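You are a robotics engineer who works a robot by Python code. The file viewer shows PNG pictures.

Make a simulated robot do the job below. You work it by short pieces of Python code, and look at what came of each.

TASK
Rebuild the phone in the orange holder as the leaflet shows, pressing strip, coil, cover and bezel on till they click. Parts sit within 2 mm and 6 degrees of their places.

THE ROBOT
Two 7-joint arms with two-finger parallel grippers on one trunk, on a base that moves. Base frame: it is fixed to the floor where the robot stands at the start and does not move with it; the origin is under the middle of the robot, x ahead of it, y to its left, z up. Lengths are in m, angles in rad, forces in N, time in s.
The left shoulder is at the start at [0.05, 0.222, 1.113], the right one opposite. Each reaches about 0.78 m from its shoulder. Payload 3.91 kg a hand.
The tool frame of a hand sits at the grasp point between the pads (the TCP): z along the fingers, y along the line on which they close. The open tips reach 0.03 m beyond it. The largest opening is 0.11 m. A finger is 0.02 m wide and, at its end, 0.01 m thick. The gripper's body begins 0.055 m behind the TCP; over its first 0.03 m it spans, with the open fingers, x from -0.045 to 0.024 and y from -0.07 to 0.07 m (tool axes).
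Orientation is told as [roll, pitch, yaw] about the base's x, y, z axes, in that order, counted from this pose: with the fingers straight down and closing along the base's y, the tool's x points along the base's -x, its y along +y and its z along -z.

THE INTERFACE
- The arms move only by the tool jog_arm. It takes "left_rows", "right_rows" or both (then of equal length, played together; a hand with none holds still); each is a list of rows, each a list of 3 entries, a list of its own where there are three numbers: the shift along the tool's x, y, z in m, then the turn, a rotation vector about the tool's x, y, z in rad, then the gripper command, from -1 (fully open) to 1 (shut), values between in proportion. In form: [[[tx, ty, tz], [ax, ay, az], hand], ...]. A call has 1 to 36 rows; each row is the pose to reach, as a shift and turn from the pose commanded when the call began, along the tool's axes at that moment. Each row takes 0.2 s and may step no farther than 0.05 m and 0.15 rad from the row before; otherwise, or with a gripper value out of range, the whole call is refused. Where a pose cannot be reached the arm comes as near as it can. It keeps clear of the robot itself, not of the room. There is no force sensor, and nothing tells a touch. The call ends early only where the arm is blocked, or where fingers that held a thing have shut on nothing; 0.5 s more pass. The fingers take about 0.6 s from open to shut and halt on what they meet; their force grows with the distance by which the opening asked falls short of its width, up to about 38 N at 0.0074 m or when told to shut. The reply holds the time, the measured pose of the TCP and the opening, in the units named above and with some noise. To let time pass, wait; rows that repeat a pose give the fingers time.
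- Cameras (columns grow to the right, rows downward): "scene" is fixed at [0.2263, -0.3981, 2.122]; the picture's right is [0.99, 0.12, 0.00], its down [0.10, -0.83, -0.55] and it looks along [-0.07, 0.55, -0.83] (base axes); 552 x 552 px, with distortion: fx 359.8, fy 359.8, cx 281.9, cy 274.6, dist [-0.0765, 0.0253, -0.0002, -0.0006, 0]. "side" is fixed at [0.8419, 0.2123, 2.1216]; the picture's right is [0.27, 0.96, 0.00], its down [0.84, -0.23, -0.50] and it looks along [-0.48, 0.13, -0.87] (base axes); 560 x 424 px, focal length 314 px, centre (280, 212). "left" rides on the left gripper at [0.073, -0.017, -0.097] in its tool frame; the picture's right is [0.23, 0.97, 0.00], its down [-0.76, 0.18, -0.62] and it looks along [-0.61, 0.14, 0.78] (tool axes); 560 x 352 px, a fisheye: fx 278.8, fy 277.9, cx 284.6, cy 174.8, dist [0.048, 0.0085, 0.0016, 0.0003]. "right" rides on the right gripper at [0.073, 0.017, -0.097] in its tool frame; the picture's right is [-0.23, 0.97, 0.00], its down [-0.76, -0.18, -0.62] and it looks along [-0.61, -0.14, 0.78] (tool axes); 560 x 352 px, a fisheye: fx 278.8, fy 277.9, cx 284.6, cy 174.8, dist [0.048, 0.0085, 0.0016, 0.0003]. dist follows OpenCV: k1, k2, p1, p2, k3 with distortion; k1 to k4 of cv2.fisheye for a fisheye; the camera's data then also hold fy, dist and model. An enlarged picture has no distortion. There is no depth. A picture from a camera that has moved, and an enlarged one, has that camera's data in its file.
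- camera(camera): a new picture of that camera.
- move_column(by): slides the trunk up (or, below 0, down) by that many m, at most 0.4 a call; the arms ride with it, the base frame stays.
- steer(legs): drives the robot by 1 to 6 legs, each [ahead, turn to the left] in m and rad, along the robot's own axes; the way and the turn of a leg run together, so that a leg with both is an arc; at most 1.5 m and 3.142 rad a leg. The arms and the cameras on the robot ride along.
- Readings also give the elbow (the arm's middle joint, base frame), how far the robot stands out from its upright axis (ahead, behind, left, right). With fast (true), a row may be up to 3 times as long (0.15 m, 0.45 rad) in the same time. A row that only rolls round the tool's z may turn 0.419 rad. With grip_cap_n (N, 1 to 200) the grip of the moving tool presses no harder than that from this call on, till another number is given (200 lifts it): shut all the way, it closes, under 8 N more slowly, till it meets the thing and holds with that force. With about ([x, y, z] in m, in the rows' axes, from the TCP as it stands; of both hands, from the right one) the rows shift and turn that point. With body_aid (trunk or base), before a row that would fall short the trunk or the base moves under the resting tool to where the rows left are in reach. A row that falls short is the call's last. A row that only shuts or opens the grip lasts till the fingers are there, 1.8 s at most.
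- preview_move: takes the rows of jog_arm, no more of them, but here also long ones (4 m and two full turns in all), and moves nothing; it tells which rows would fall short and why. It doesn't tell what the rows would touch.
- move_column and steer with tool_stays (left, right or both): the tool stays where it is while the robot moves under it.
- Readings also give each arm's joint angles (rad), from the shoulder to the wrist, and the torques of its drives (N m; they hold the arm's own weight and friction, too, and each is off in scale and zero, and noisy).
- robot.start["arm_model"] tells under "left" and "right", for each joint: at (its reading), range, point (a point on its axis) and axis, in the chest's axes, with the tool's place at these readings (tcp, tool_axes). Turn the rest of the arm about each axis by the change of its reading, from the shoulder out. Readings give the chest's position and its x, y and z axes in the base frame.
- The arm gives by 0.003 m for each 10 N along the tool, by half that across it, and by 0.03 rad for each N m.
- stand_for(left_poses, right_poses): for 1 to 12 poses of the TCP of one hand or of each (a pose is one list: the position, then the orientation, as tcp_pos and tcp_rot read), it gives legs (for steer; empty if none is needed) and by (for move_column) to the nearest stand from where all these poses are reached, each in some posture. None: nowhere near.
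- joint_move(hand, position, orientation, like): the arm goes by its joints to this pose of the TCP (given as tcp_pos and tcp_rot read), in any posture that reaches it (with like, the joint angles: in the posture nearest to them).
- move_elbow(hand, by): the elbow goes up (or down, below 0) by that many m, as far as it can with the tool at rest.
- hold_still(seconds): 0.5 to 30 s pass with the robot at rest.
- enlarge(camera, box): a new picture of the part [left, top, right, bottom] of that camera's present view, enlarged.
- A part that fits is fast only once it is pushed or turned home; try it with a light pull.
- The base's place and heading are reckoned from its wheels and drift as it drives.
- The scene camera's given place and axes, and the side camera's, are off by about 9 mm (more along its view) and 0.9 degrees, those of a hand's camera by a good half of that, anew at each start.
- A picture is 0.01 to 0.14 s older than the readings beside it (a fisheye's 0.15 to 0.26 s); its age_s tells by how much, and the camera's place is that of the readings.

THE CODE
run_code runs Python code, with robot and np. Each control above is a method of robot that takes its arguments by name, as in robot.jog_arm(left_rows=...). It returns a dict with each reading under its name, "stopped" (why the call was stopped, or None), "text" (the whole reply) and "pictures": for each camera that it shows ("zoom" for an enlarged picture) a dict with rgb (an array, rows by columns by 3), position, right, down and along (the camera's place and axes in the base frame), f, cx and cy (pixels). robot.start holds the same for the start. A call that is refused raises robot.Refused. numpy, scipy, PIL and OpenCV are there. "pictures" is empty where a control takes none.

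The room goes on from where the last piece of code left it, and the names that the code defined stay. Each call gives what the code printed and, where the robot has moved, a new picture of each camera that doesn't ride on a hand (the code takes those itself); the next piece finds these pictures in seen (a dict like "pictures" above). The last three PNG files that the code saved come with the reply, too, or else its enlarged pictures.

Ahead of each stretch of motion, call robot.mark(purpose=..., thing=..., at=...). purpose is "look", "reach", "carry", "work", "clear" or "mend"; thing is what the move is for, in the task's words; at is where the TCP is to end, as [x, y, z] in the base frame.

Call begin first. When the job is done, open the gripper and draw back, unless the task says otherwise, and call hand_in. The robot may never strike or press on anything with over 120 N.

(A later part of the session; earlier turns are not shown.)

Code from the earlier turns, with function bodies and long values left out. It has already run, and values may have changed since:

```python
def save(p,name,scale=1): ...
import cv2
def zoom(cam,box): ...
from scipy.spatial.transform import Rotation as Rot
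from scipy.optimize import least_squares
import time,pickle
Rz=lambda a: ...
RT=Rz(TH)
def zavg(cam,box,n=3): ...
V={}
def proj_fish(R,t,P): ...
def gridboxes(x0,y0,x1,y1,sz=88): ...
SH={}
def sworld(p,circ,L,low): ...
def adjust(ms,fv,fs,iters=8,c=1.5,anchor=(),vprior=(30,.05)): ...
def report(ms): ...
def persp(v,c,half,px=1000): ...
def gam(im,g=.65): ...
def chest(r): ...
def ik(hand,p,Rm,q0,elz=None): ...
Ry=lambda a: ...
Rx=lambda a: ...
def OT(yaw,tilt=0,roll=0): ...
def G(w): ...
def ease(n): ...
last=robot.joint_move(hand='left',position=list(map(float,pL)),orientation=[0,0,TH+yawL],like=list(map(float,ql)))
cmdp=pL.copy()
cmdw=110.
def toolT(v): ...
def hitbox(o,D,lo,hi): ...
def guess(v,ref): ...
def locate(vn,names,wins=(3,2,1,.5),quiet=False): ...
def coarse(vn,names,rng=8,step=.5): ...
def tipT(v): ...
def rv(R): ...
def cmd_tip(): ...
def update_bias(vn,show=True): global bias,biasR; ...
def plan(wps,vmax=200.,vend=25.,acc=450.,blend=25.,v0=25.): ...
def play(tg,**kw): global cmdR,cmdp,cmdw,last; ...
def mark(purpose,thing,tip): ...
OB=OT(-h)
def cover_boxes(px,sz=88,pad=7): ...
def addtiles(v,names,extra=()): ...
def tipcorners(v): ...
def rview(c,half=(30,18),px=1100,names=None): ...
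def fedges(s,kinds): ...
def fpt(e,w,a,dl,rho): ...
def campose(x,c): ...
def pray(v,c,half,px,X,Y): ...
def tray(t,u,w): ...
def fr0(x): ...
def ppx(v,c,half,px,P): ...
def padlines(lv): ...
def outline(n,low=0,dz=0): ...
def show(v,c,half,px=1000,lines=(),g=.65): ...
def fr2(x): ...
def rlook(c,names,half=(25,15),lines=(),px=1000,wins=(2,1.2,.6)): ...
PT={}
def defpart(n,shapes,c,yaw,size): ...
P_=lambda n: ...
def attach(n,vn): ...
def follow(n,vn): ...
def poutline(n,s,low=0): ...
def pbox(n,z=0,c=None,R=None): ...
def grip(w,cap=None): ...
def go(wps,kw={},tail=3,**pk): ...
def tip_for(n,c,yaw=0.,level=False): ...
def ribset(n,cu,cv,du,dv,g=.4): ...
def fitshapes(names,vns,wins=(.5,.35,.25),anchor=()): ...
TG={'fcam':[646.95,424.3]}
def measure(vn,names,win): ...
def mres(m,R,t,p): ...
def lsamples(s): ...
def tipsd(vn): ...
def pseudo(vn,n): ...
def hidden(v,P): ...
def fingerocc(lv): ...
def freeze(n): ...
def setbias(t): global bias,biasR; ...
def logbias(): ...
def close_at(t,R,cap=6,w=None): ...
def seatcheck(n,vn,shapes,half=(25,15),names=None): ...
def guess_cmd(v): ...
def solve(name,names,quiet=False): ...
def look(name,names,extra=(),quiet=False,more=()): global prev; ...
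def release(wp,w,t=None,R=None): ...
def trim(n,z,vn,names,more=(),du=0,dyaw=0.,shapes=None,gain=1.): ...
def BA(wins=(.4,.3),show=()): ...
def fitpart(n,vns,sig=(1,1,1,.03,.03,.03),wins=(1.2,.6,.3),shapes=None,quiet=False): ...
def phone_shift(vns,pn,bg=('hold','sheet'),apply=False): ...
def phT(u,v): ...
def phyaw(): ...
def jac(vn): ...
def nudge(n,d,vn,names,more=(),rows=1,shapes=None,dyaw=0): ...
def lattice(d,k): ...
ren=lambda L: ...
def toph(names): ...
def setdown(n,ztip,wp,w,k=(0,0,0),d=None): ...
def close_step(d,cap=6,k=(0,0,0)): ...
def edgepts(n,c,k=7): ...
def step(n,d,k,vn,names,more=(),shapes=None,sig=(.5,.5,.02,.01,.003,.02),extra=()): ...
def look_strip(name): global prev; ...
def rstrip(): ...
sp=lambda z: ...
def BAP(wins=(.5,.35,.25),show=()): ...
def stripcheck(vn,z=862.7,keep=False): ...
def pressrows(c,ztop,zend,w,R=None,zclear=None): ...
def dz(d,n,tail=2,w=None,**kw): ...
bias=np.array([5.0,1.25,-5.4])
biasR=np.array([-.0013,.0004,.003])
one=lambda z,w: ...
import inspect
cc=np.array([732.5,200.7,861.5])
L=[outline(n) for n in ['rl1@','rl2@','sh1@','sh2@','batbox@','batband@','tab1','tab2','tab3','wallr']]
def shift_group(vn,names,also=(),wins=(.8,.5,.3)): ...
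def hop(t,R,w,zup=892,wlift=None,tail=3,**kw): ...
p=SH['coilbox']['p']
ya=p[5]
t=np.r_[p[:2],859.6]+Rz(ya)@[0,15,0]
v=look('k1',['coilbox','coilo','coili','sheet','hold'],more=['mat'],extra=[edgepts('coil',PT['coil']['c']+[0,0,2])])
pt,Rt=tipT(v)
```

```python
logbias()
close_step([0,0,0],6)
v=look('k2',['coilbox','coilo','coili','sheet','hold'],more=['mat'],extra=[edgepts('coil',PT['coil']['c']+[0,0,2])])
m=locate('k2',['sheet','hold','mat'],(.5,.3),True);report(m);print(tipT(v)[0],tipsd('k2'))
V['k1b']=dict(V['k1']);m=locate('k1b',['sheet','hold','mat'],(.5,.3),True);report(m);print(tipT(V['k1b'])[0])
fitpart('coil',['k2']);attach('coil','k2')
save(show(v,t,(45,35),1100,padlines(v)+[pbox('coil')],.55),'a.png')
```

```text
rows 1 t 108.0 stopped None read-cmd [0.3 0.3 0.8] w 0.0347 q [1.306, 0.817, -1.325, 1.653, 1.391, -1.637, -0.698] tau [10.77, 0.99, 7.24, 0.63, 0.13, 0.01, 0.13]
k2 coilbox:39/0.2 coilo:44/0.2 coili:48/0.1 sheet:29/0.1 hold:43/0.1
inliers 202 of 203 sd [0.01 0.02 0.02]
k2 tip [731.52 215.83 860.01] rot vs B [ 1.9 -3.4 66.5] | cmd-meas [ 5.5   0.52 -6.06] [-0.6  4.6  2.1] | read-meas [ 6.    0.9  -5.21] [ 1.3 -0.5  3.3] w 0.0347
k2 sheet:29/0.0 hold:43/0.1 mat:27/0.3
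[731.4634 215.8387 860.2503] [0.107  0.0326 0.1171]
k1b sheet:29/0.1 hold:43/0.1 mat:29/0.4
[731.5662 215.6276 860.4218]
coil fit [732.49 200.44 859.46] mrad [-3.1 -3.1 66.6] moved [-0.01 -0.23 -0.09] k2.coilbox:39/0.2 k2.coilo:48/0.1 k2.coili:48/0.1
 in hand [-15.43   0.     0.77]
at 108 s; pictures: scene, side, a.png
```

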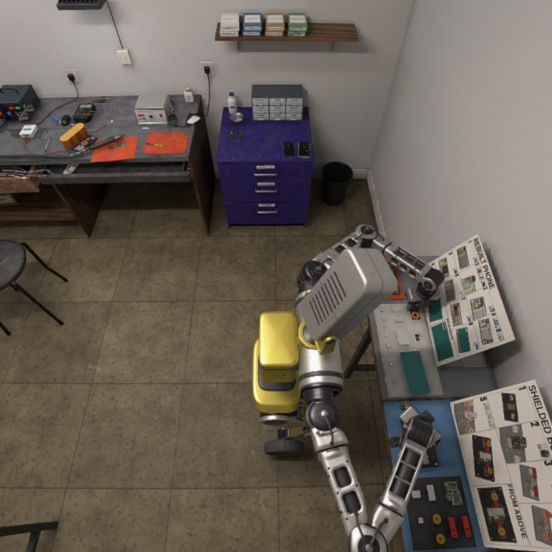

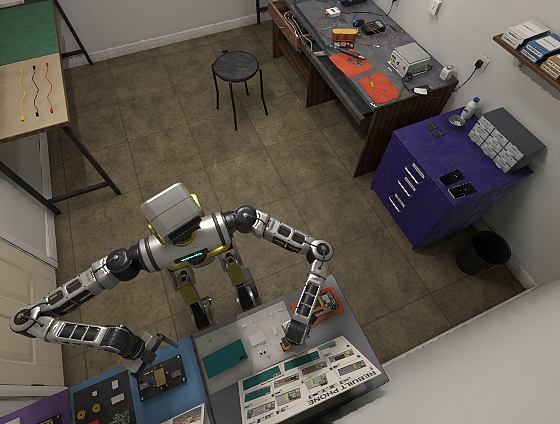

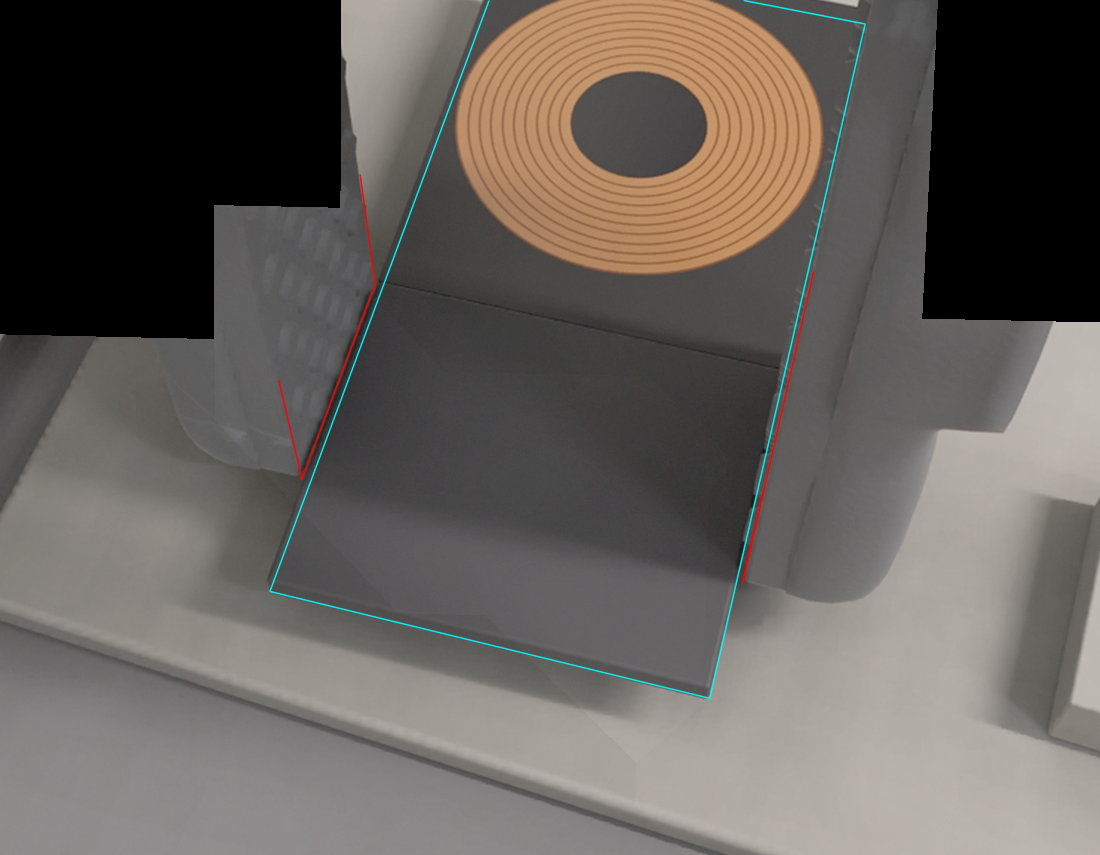

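```python
TG['coil']=[637.55,380.5,863.25]
t,R=tip_for('coil',[*TG['coil'][:2],869.2],phyaw());print(t)
mark('carry','coil',t-[0,0,3])
hop(t,R,0,zup=884)
LK=['rl1@','rl2@','flens@','earslot@','wallr','hold','sheet']
v=look('k3',LK,more=['tab1','tab2','tab3'],extra=[edgepts('coil',np.r_[TG['coil'][:2],871.2])])
follow('coil','k3');fitpart('coil',['k3']);attach('coil','k3');print('err',PT['coil']['c'][:2]-TG['coil'][:2])
save(show(v,t,(45,40),1100,padlines(v)+[pbox('coil')]+[outline(n) for n in('tab1','tab2','tab3')],.55),'a.png');save(cv2.resize(v['full']['rgb'],None,fx=2,fy=2),'b.png')
```

```text
[637.5807 395.9299 869.9651]
rows 13 t 110.7 stopped None read-cmd [-0.  -0.5  0.8] w 0.0347 q [1.189, 1.428, -1.241, 1.869, 1.496, -1.538, -1.14] tau [7.01, 3.33, 7.63, -0.16, 0.18, -0.06, 0.12]
k3 rl1@:33/0.6 rl2@:33/0.4 flens@:28/0.5 earslot@:26/0.3 wallr:26/1.4 hold:33/1.4 sheet:61/0.1
inliers 178 of 240 sd [0.01 0.01 0.02]
k3 tip [636.46 395.91 870.01] rot vs B [ 5.5 -9.9 -1.8] | cmd-meas [ 5.91  1.19 -5.61] [-2.8  9.1  0.2] | read-meas [ 6.01  0.86 -4.81] [4.5 4.9 3.6] w 0.0347
coil fit [636.45 380.47 869.16] mrad [ 1.8 -8.  -3.2] moved [ 0.02 -0.02 -0.  ] k3.coilbox:20/0.2 k3.coilo:48/0.1 k3.coili:48/0.1
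 in hand [-15.45   0.02   0.77]
err [-1.095  -0.0309]
at 111 s; pictures: scene, side, a.png, b.png
```

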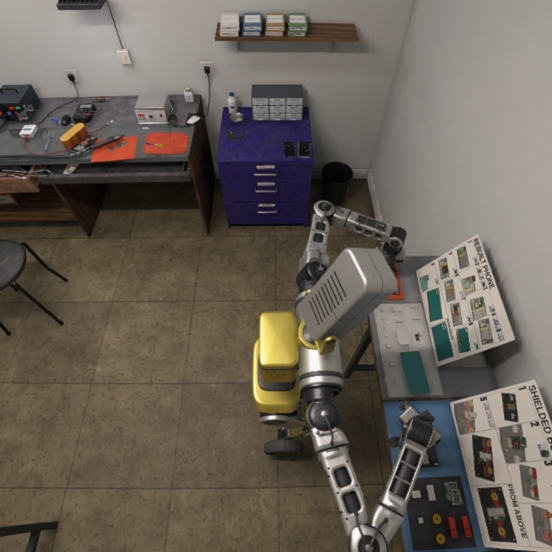

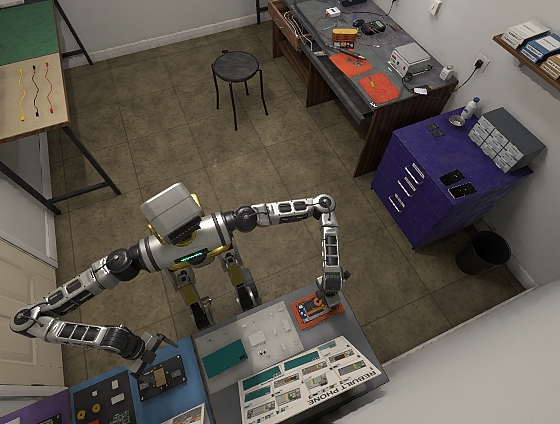

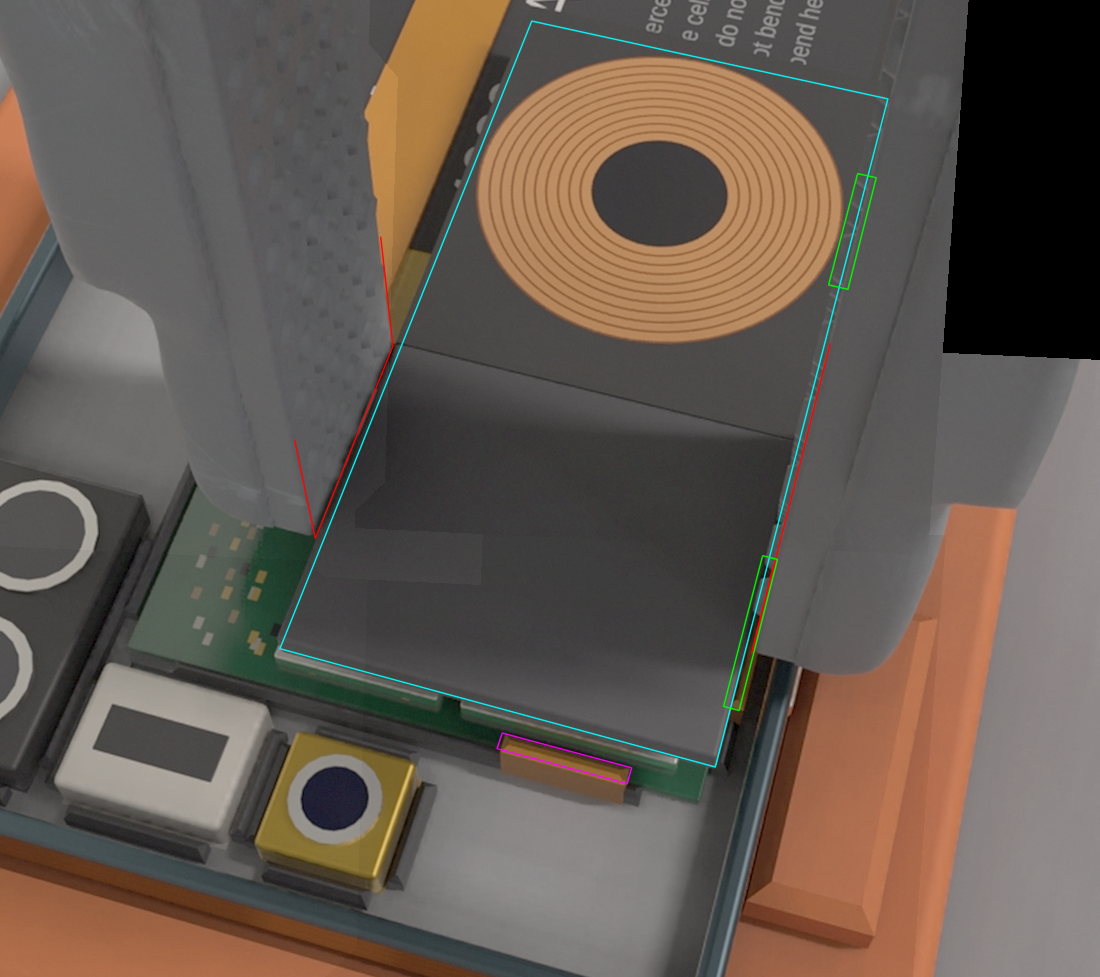

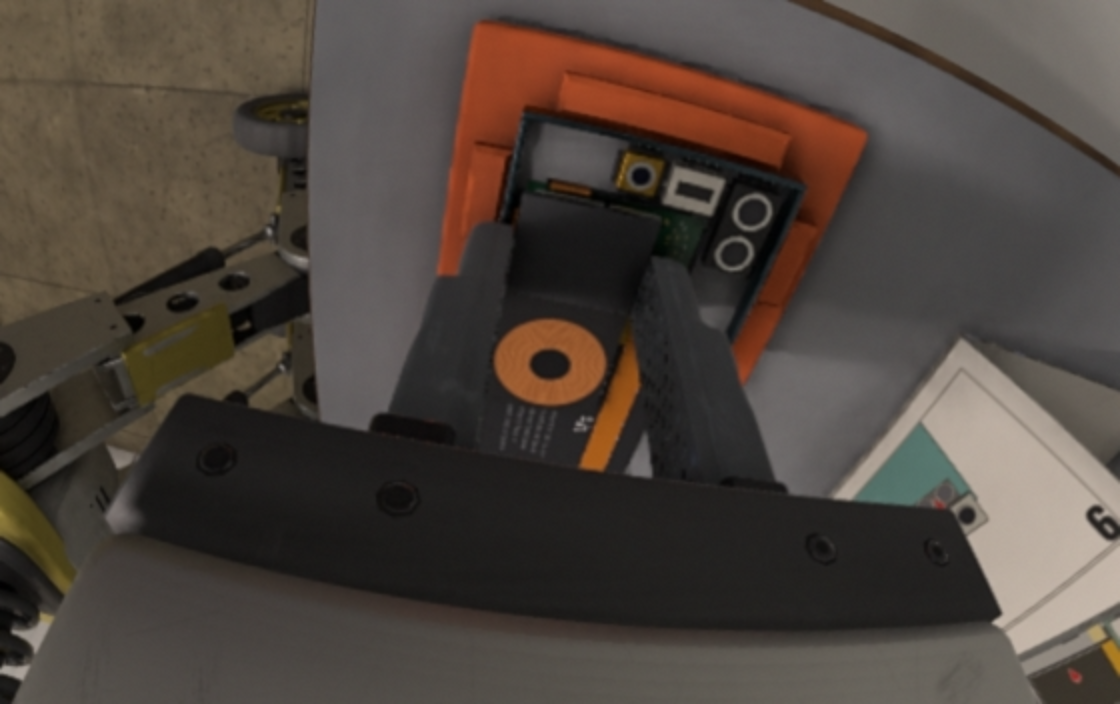

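```python
for nm in (['wallr','hold','sheet'],['hold','sheet'],['wallr','hold','sheet','tab1'],['rl1@','rl2@','sheet','hold']):
    V['kx']=dict(V['k3']);m=locate('kx',nm,(.8,.5,.3),True);report(m);print(tipT(V['kx'])[0].round(2),(rv(tipT(V['kx'])[1]@OB.T)*1000).round(1),tipsd('kx').round(2))
c=np.array([637.5,380,866.])
im=rlook(c,['hold','sheet','batbox@','spkw@'],(35,12),lines=padlines(V['k3'])+[pbox('coil'),poutline('coil','coilo')]+[outline(n) for n in('tab1','tab2','tab3')],px=1300)
save(np.vstack([im,show(V['r'],c,(35,12),1300)]),'a.png')
```

```text
kx wallr:25/0.5 hold:33/0.4 sheet:61/0.1
[636.96 395.88 869.91] [ 7.   0.  -1.4] [0.02 0.02 0.02]
kx hold:33/0.1 sheet:61/0.1
[636.87 395.9  869.87] [ 6.9 -1.3 -1.7] [0.02 0.02 0.02]
kx wallr:25/0.6 hold:33/0.4 sheet:61/0.1 tab1:13/0.3
[636.95 395.85 869.92] [ 7.6  0.1 -1.3] [0.01 0.01 0.02]
kx rl1@:33/0.2 rl2@:33/0.3 sheet:61/0.2 hold:33/0.9
[636.67 395.77 869.89] [10.5 -5.  -1.8] [0.02 0.02 0.02]
r hold:37/0.1 sheet:70/0.0 batbox@:62/0.3 spkw@:42/0.1
at 111 s; pictures: a.png
```

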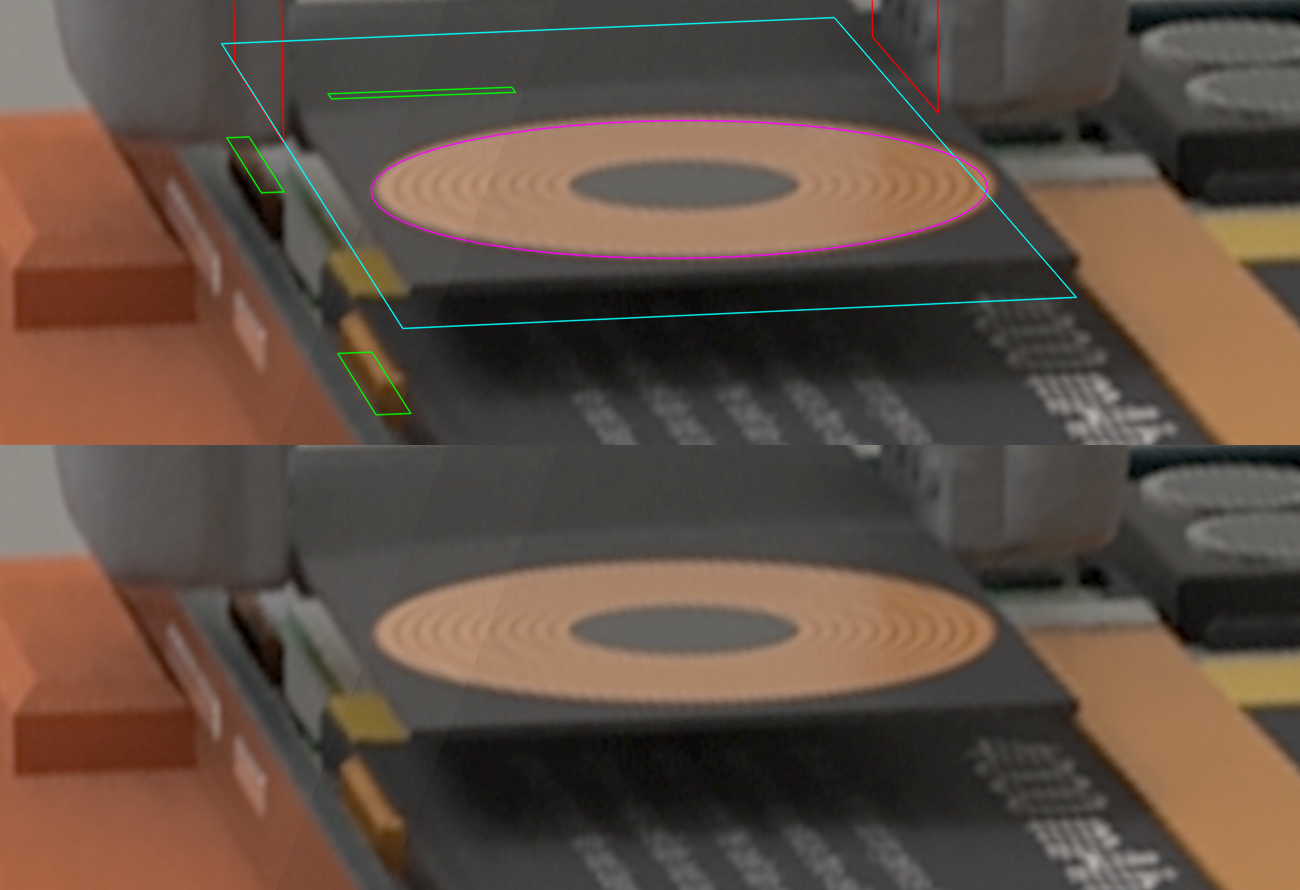

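```python
m=locate('k3',['wallr','hold','sheet'],(.8,.5,.3),True);update_bias('k3');logbias();follow('coil','k3')
for g in (['rl1@','rl2@'],['flens@'],['earslot@']): shift_group('k3',g)
print([SH[n]['p'][:2].round(2) for n in('rl1@','rl2@','flens@','earslot@')])
e=step('coil',np.array([1,0,-3.]),(0,0,0),'k4',LK,more=['tab1'])
im=rlook(c,['hold','sheet','batbox@','spkw@'],(35,12),lines=padlines(V['k4'])+[pbox('coil'),poutline('coil','coilo')],px=1300)
save(np.vstack([im,show(V['k4'],t,(45,30),1300,padlines(V['k4'])+[pbox('coil')],.55)]),'a.png')
```

```text
k3 tip [636.96 395.88 869.91] rot vs B [ 7.   0.  -1.4] | cmd-meas [ 5.41  1.22 -5.51] [-4.4 -0.9 -0.2] | read-meas [ 5.51  0.88 -4.71] [ 3.  -5.   3.2] w 0.0347
[0.15 0.22 3.52] [-0.   -0.    0.33] [-0.    0.    0.07] k3 rl1@:33/0.1 rl2@:33/0.2
[ 0.47  0.03 -0.  ] [ 0.  0. -0.] [-0. -0.  0.] k3 flens@:28/0.1
[0.49 0.07 0.3 ] [0.   0.   0.19] [0.   0.   0.14] k3 earslot@:26/0.0
[array([678.65, 422.76]), array([678.55, 409.82]), array([647.12, 424.5 ]), array([661.9 , 423.72])]
rows 4 t 111.6 stopped None read-cmd [-0.8 -0.8  0.3] w 0.0347 q [1.183, 1.424, -1.244, 1.864, 1.491, -1.531, -1.141] tau [6.14, 3.29, 7.27, -0.17, 0.08, -0.02, 0.13]
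inliers 237 of 239 sd [0.01 0.01 0.01]
k4 tip [638.21 395.9  867.12] rot vs B [ 6.  -1.2 -0.9] | cmd-meas [ 5.15  1.2  -5.72] [-3.4  0.4 -0.7] | read-meas [ 4.42  0.64 -5.42] [ 4.  -3.8  2.7] w 0.0347
coil fit [638.26 380.45 866.26] mrad [ 0.  0. -2.] moved [ 0.04 -0.01  0.  ] k4.coilbox:17/0.4 k4.coilo:48/0.1 k4.coili:48/0.1
 in hand [-15.46   0.06   0.76]
err [ 0.7085 -0.0515]
r hold:38/0.1 sheet:71/0.0 batbox@:60/0.3 spkw@:42/0.2
at 112 s; pictures: scene, side, a.png
```

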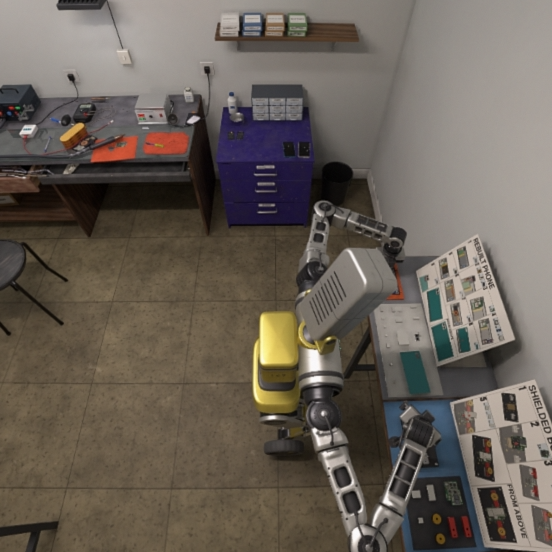

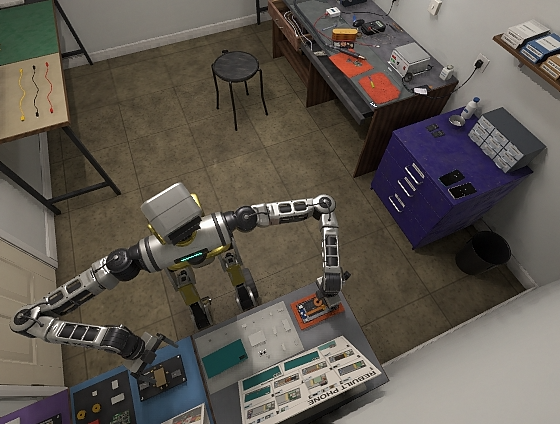

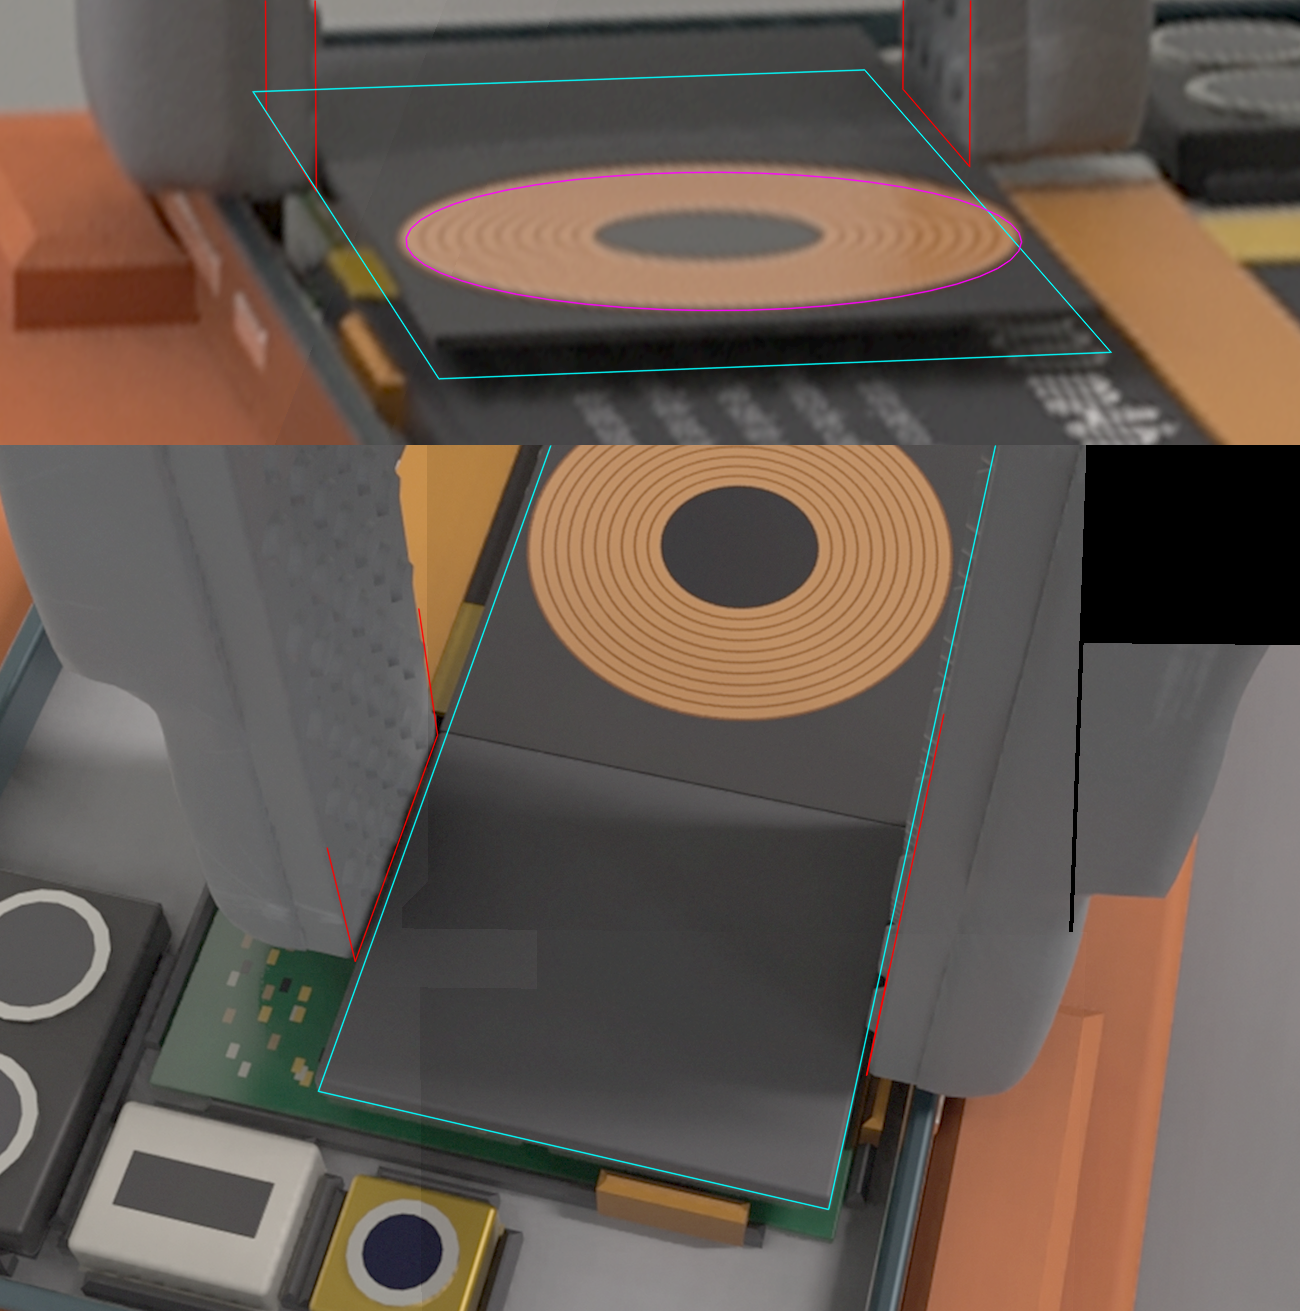

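```python
mark('clear','coil',tipT(V['k4'])[0])
release(35,41)
v=look('k5',LK,more=['tab1'],extra=[edgepts('coil',np.r_[TG['coil'][:2],866.2]),poutline('coil','coilo')[::4]])
RP=['hold','sheet','batbox@','spkw@']
def fit2(n,vn,half,halfl=None,sig=(1,1,1,.05,.05,.03),wins=(2,1.2,.6,.3),shapes=None,names=None):
    c=PT[n]['c']+[0,0,1];rlook(c,names or RP,half);fitpart(n,[vn,'r'],sig=sig,wins=wins,shapes=shapes)
    L=padlines(V[vn])+[poutline(n,s) for s in shapes or PT[n]['shapes']]
    save(np.vstack([show(V['r'],c,half,1300,L),show(V[vn],c,halfl or half,1300,L,.55)]),'a.png');print('off',(PT[n]['c']-TG[n]).round(2))
PT['coil']['c']=np.array([637.8,380.5,864.6])
fit2('coil','k5',(35,12),(50,36))
```

```text
rows 3 t 112.7 stopped None read-cmd [ 1.1 -1.6 -0.4] w 0.0412 q [1.183, 1.421, -1.244, 1.861, 1.491, -1.532, -1.141] tau [6.09, 3.53, 7.67, 0.07, 0.12, -0.03, 0.13]
k5 rl1@:33/0.1 rl2@:33/0.1 flens@:28/0.2 earslot@:26/0.0 wallr:21/0.9 hold:30/0.4 sheet:58/0.1
inliers 227 of 229 sd [0.01 0.01 0.02]
k5 tip [638.94 395.94 867.03] rot vs B [ 6.4 -0.8 -1.3] | cmd-meas [ 4.42  1.16 -5.63] [-3.8 -0.  -0.3] | read-meas [ 5.6  -0.25 -6.03] [ 3.6 -4.2  1.1] w 0.0412
r hold:37/0.1 sheet:70/0.0 batbox@:61/0.3 spkw@:42/0.2
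coil fit [637.87 380.3  864.59] mrad [  0.    3.4 -25. ] moved [ 0.07 -0.2  -0.01] k5.coilbox:26/0.4 k5.coilo:48/0.1 k5.coili:48/0.1 r.coilbox:43/0.2 r.coilo:48/0.1 r.coili:48/0.2
off [ 0.32 -0.2   1.34]
at 113 s; pictures: scene, side, a.png
```

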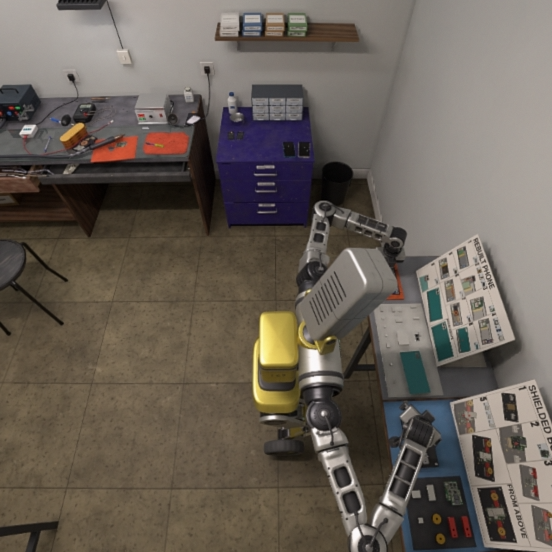

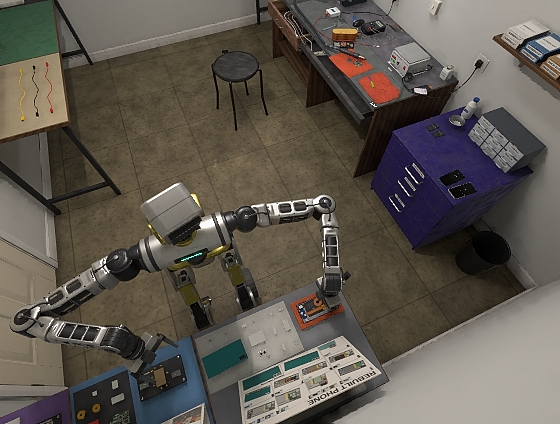

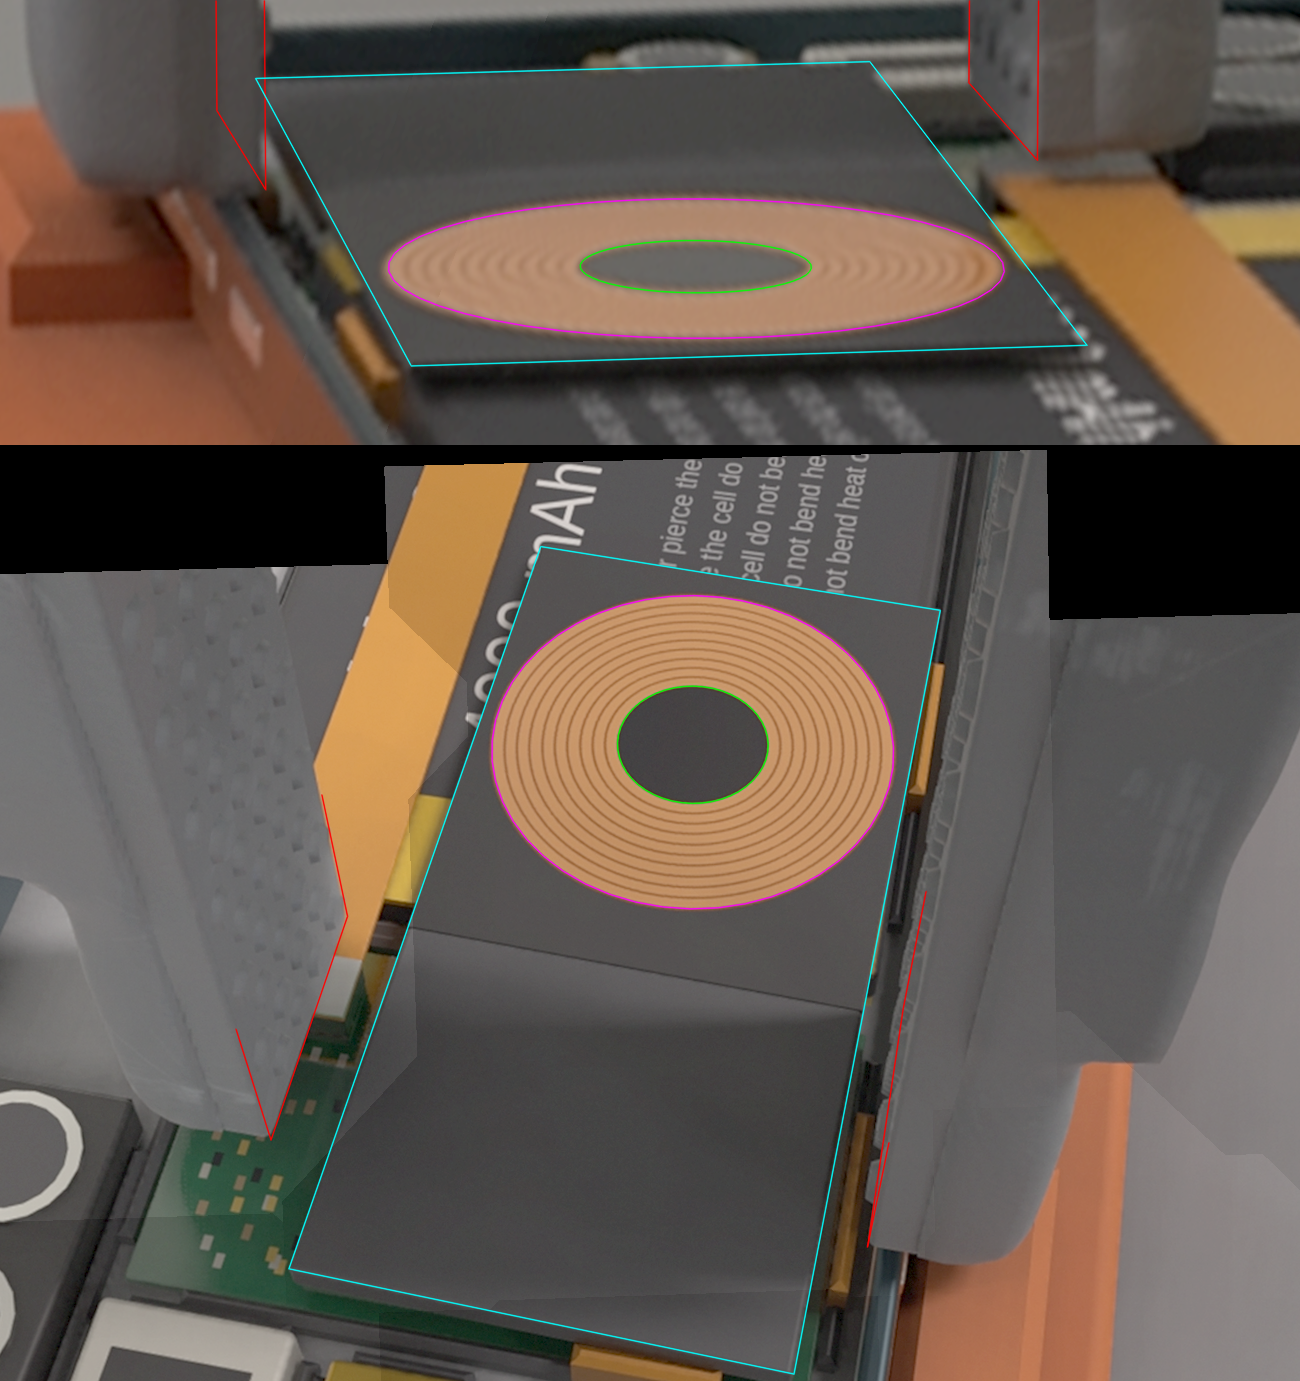

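```python
z1=robot.enlarge(camera='right',box=[340,200,440,260])['pictures']['zoom']['rgb']
save(cv2.resize(z1[::-1,::-1],None,fx=2,fy=2,interpolation=cv2.INTER_CUBIC),'a.png')
for k in ('left1','left2'):
    save(cv2.resize(V[k]['full']['rgb'],None,fx=2,fy=2),'b.png' if k=='left1' else 'c.png')
print(SH['sheet']['p'],SH['sheet2']['p'])
```

```text
[665.0659 277.1197 847.5885 220.0797 399.9955   0.       0.    ] [665.0659   0.     847.5885 220.0797 300.       0.       0.    ]
at 113 s; pictures: a.png, b.png, c.png
```

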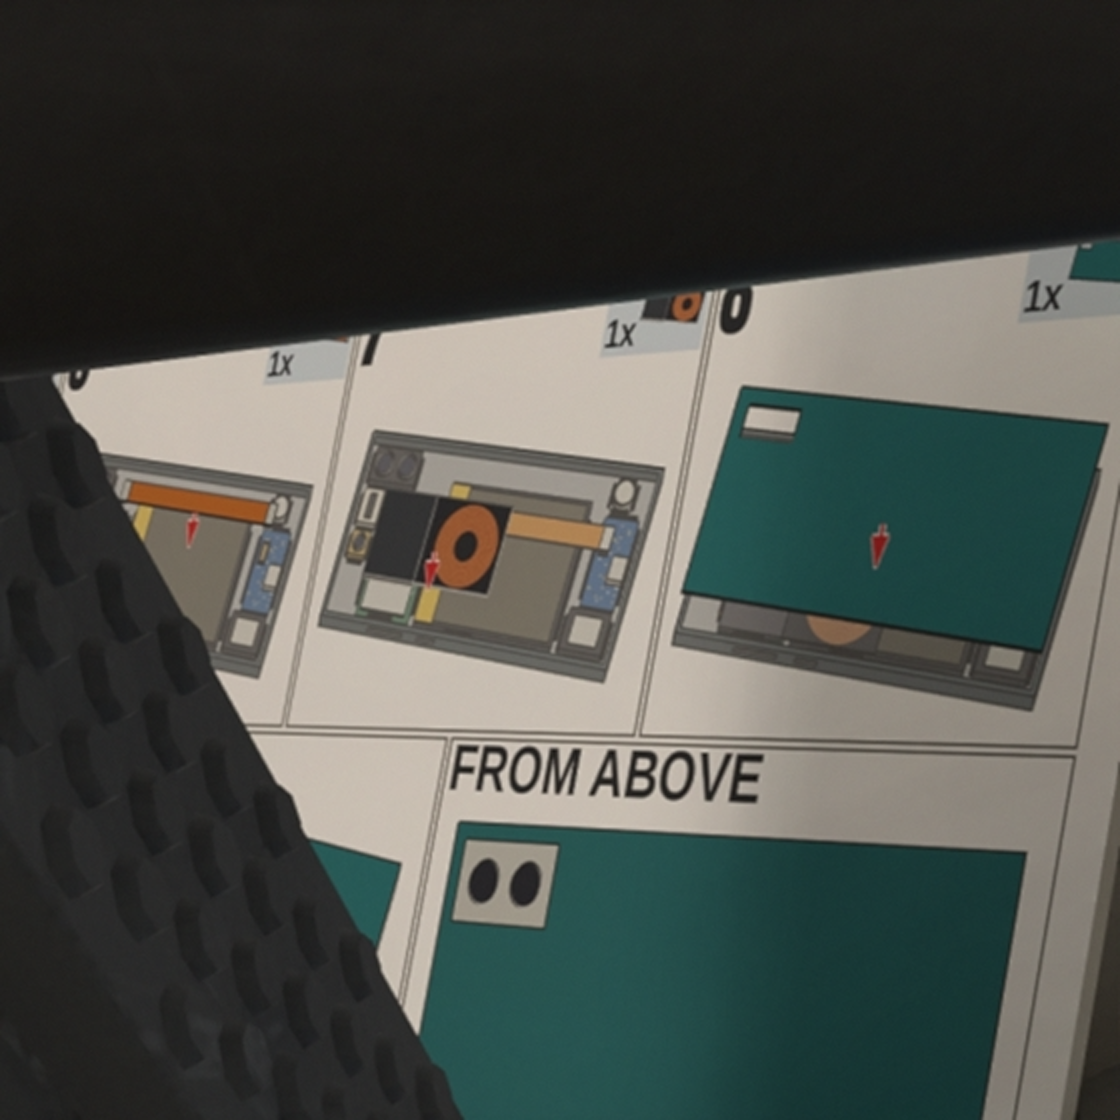

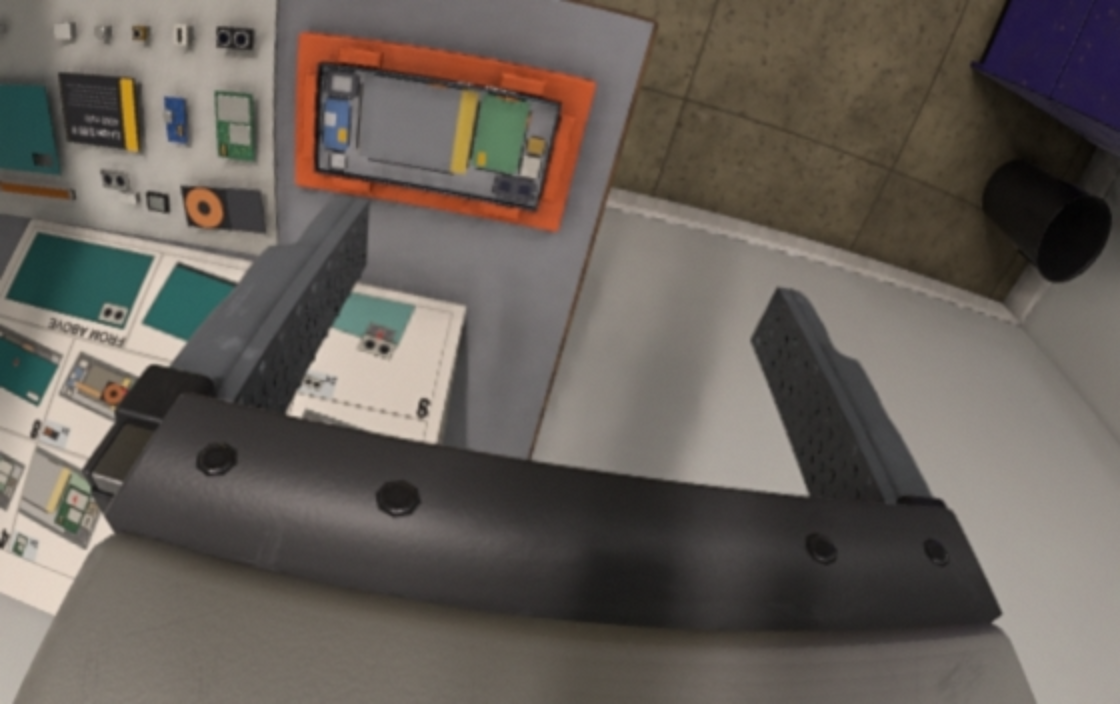

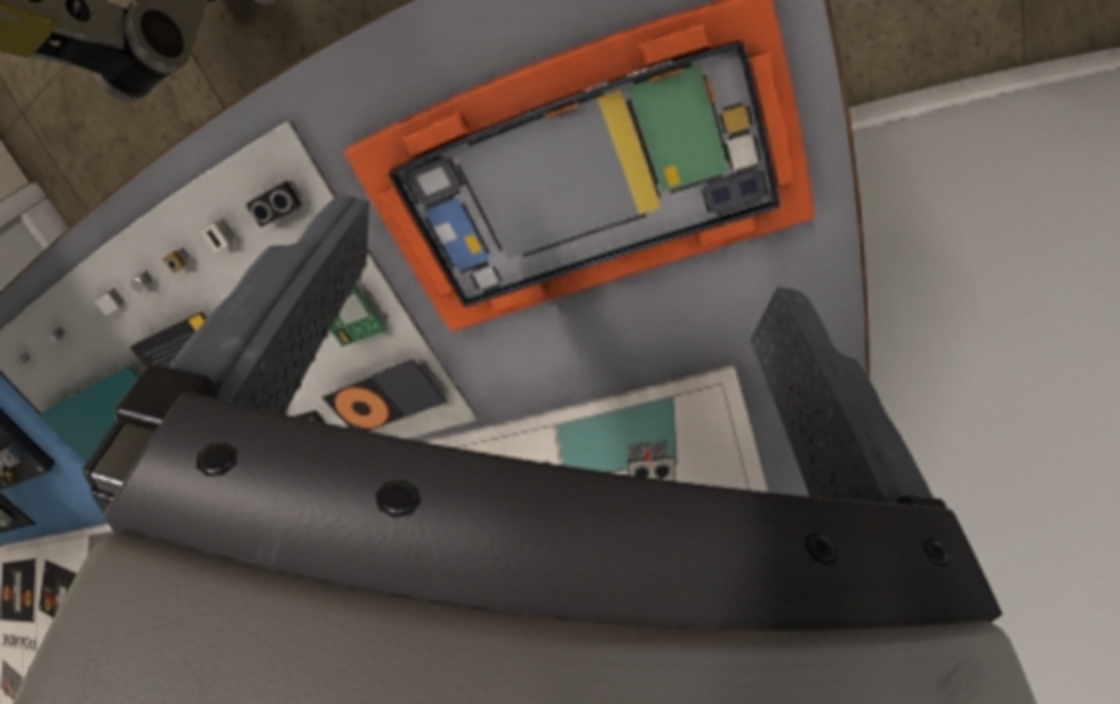

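```python
bias=np.array([5.0,1.2,-5.6]);b_ph=(bias.copy(),biasR.copy())
cp=[637.7,383.0]
mark('work','coil',[*cp,865.3])
play(pressrows(cp,866.7,859.4,0,R=OB,zclear=870),grip_cap_n=15);time.sleep(.8)
def pressed(vn,n,names,c):
    global bias,biasR
    bs=(bias.copy(),biasR.copy())
    v=look(vn,names,extra=[edgepts(n,PT[n]['c']+[0,0,1])]+[poutline(n,s)[::4] for s in PT[n]['shapes']])
    return v
rd=RT.T@(np.array(last['left_tcp_pos'])-cmdp)*1000
bias=bias-[0,0,rd[2]]
v=pressed('k6','coil',LK,cp)
PT['coil']['c']=np.array([637.8,380.4,863.4])
fit2('coil','k6',(35,12),(50,36))
```

```text
rows 10 t 117.0 stopped None read-cmd [ 0.3 -0.4  5.7] w 0.0 q [1.173, 1.41, -1.239, 1.887, 1.487, -1.524, -1.105] tau [2.57, 2.5, 3.85, -0.37, 0.23, 0.14, 0.13]
k6 rl1@:33/0.3 rl2@:33/0.1 flens@:28/0.2 earslot@:26/0.0 wallr:72/0.6 hold:54/0.3 sheet:49/0.1
inliers 282 of 295 sd [0.01 0.01 0.01]
k6 tip [638.49 383.34 865.82] rot vs B [-0.7 -6.9 -1.8] | cmd-meas [  4.21   0.86 -12.02] [-3.1  6.9  1.5] | read-meas [ 4.85  0.64 -6.31] [ 3.7 -5.1  3.6] w 0.0
r hold:39/0.2 sheet:70/0.1 batbox@:55/0.3 spkw@:42/0.2
coil fit [637.55 380.3  863.38] mrad [ -1.4   1.2 -26.7] moved [-0.25 -0.1  -0.02] k6.coilbox:10/0.9 k6.coilo:10/0.2 r.coilbox:23/0.5 r.coilo:33/0.2 r.coili:48/0.2
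off [ 0.   -0.2   0.13]
at 117 s; pictures: scene, side, a.png
```

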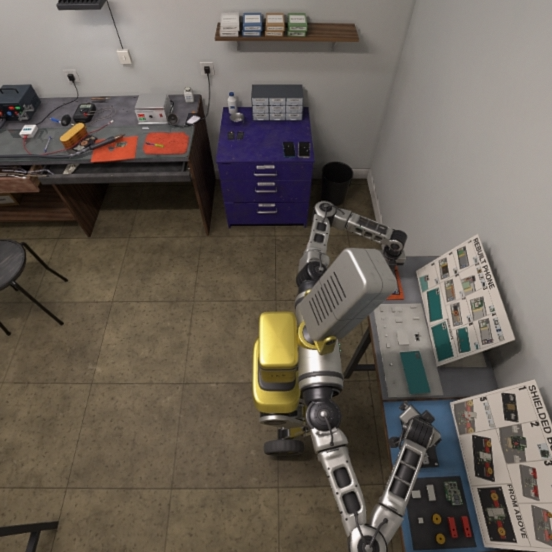

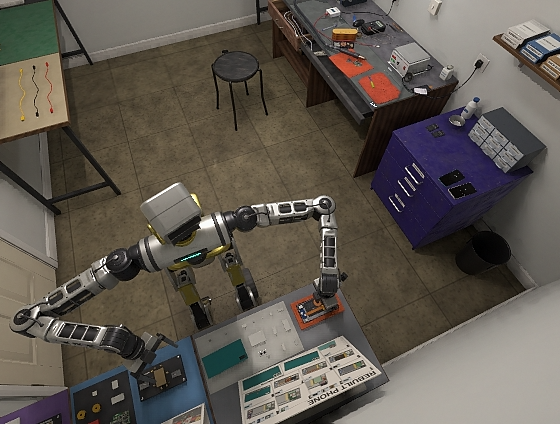

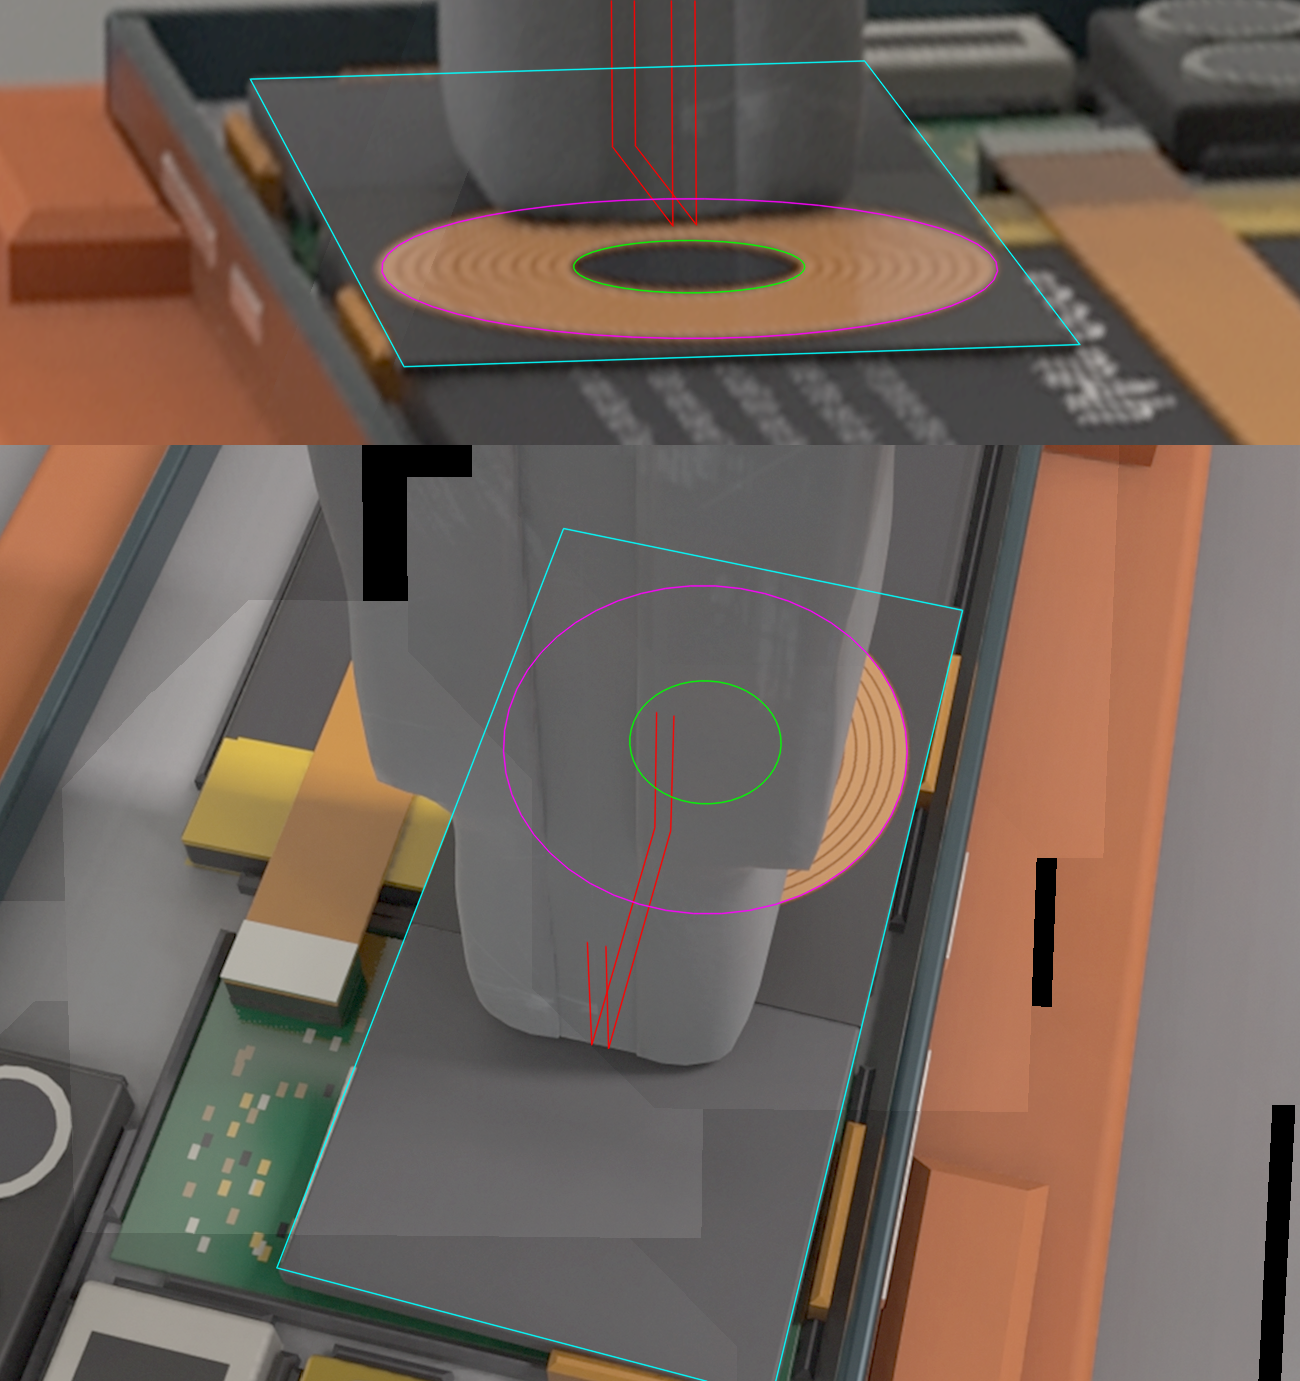

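```python
def near_tiles(v,pts,n=2,half=22):
    for q in proj_fish(v['R'],v['t'],np.array(pts)/1000):
        x,y=int(np.clip(q[0],half,560-half)),int(np.clip(q[1],half,352-half));v['tiles'].append(zavg(v['cam'],[x-half,y-half,x+half,y+half],n))
v=V['k6'];pts=[np.array(p) for p in([619.5,353,865.],[631,416,864.5],[655,412,864.])]
near_tiles(v,pts,3)
V['rk6']=V['r']
save(np.vstack([np.hstack([show(v,p,(9,9),460,[],.5) for p in pts]),np.hstack([show(V['r'],p,(6,6),460,[],.6) for p in (pts[0],np.array([620,402,865.]),pts[1])])]),'a.png')
```

```text
at 117 s; pictures: a.png
```

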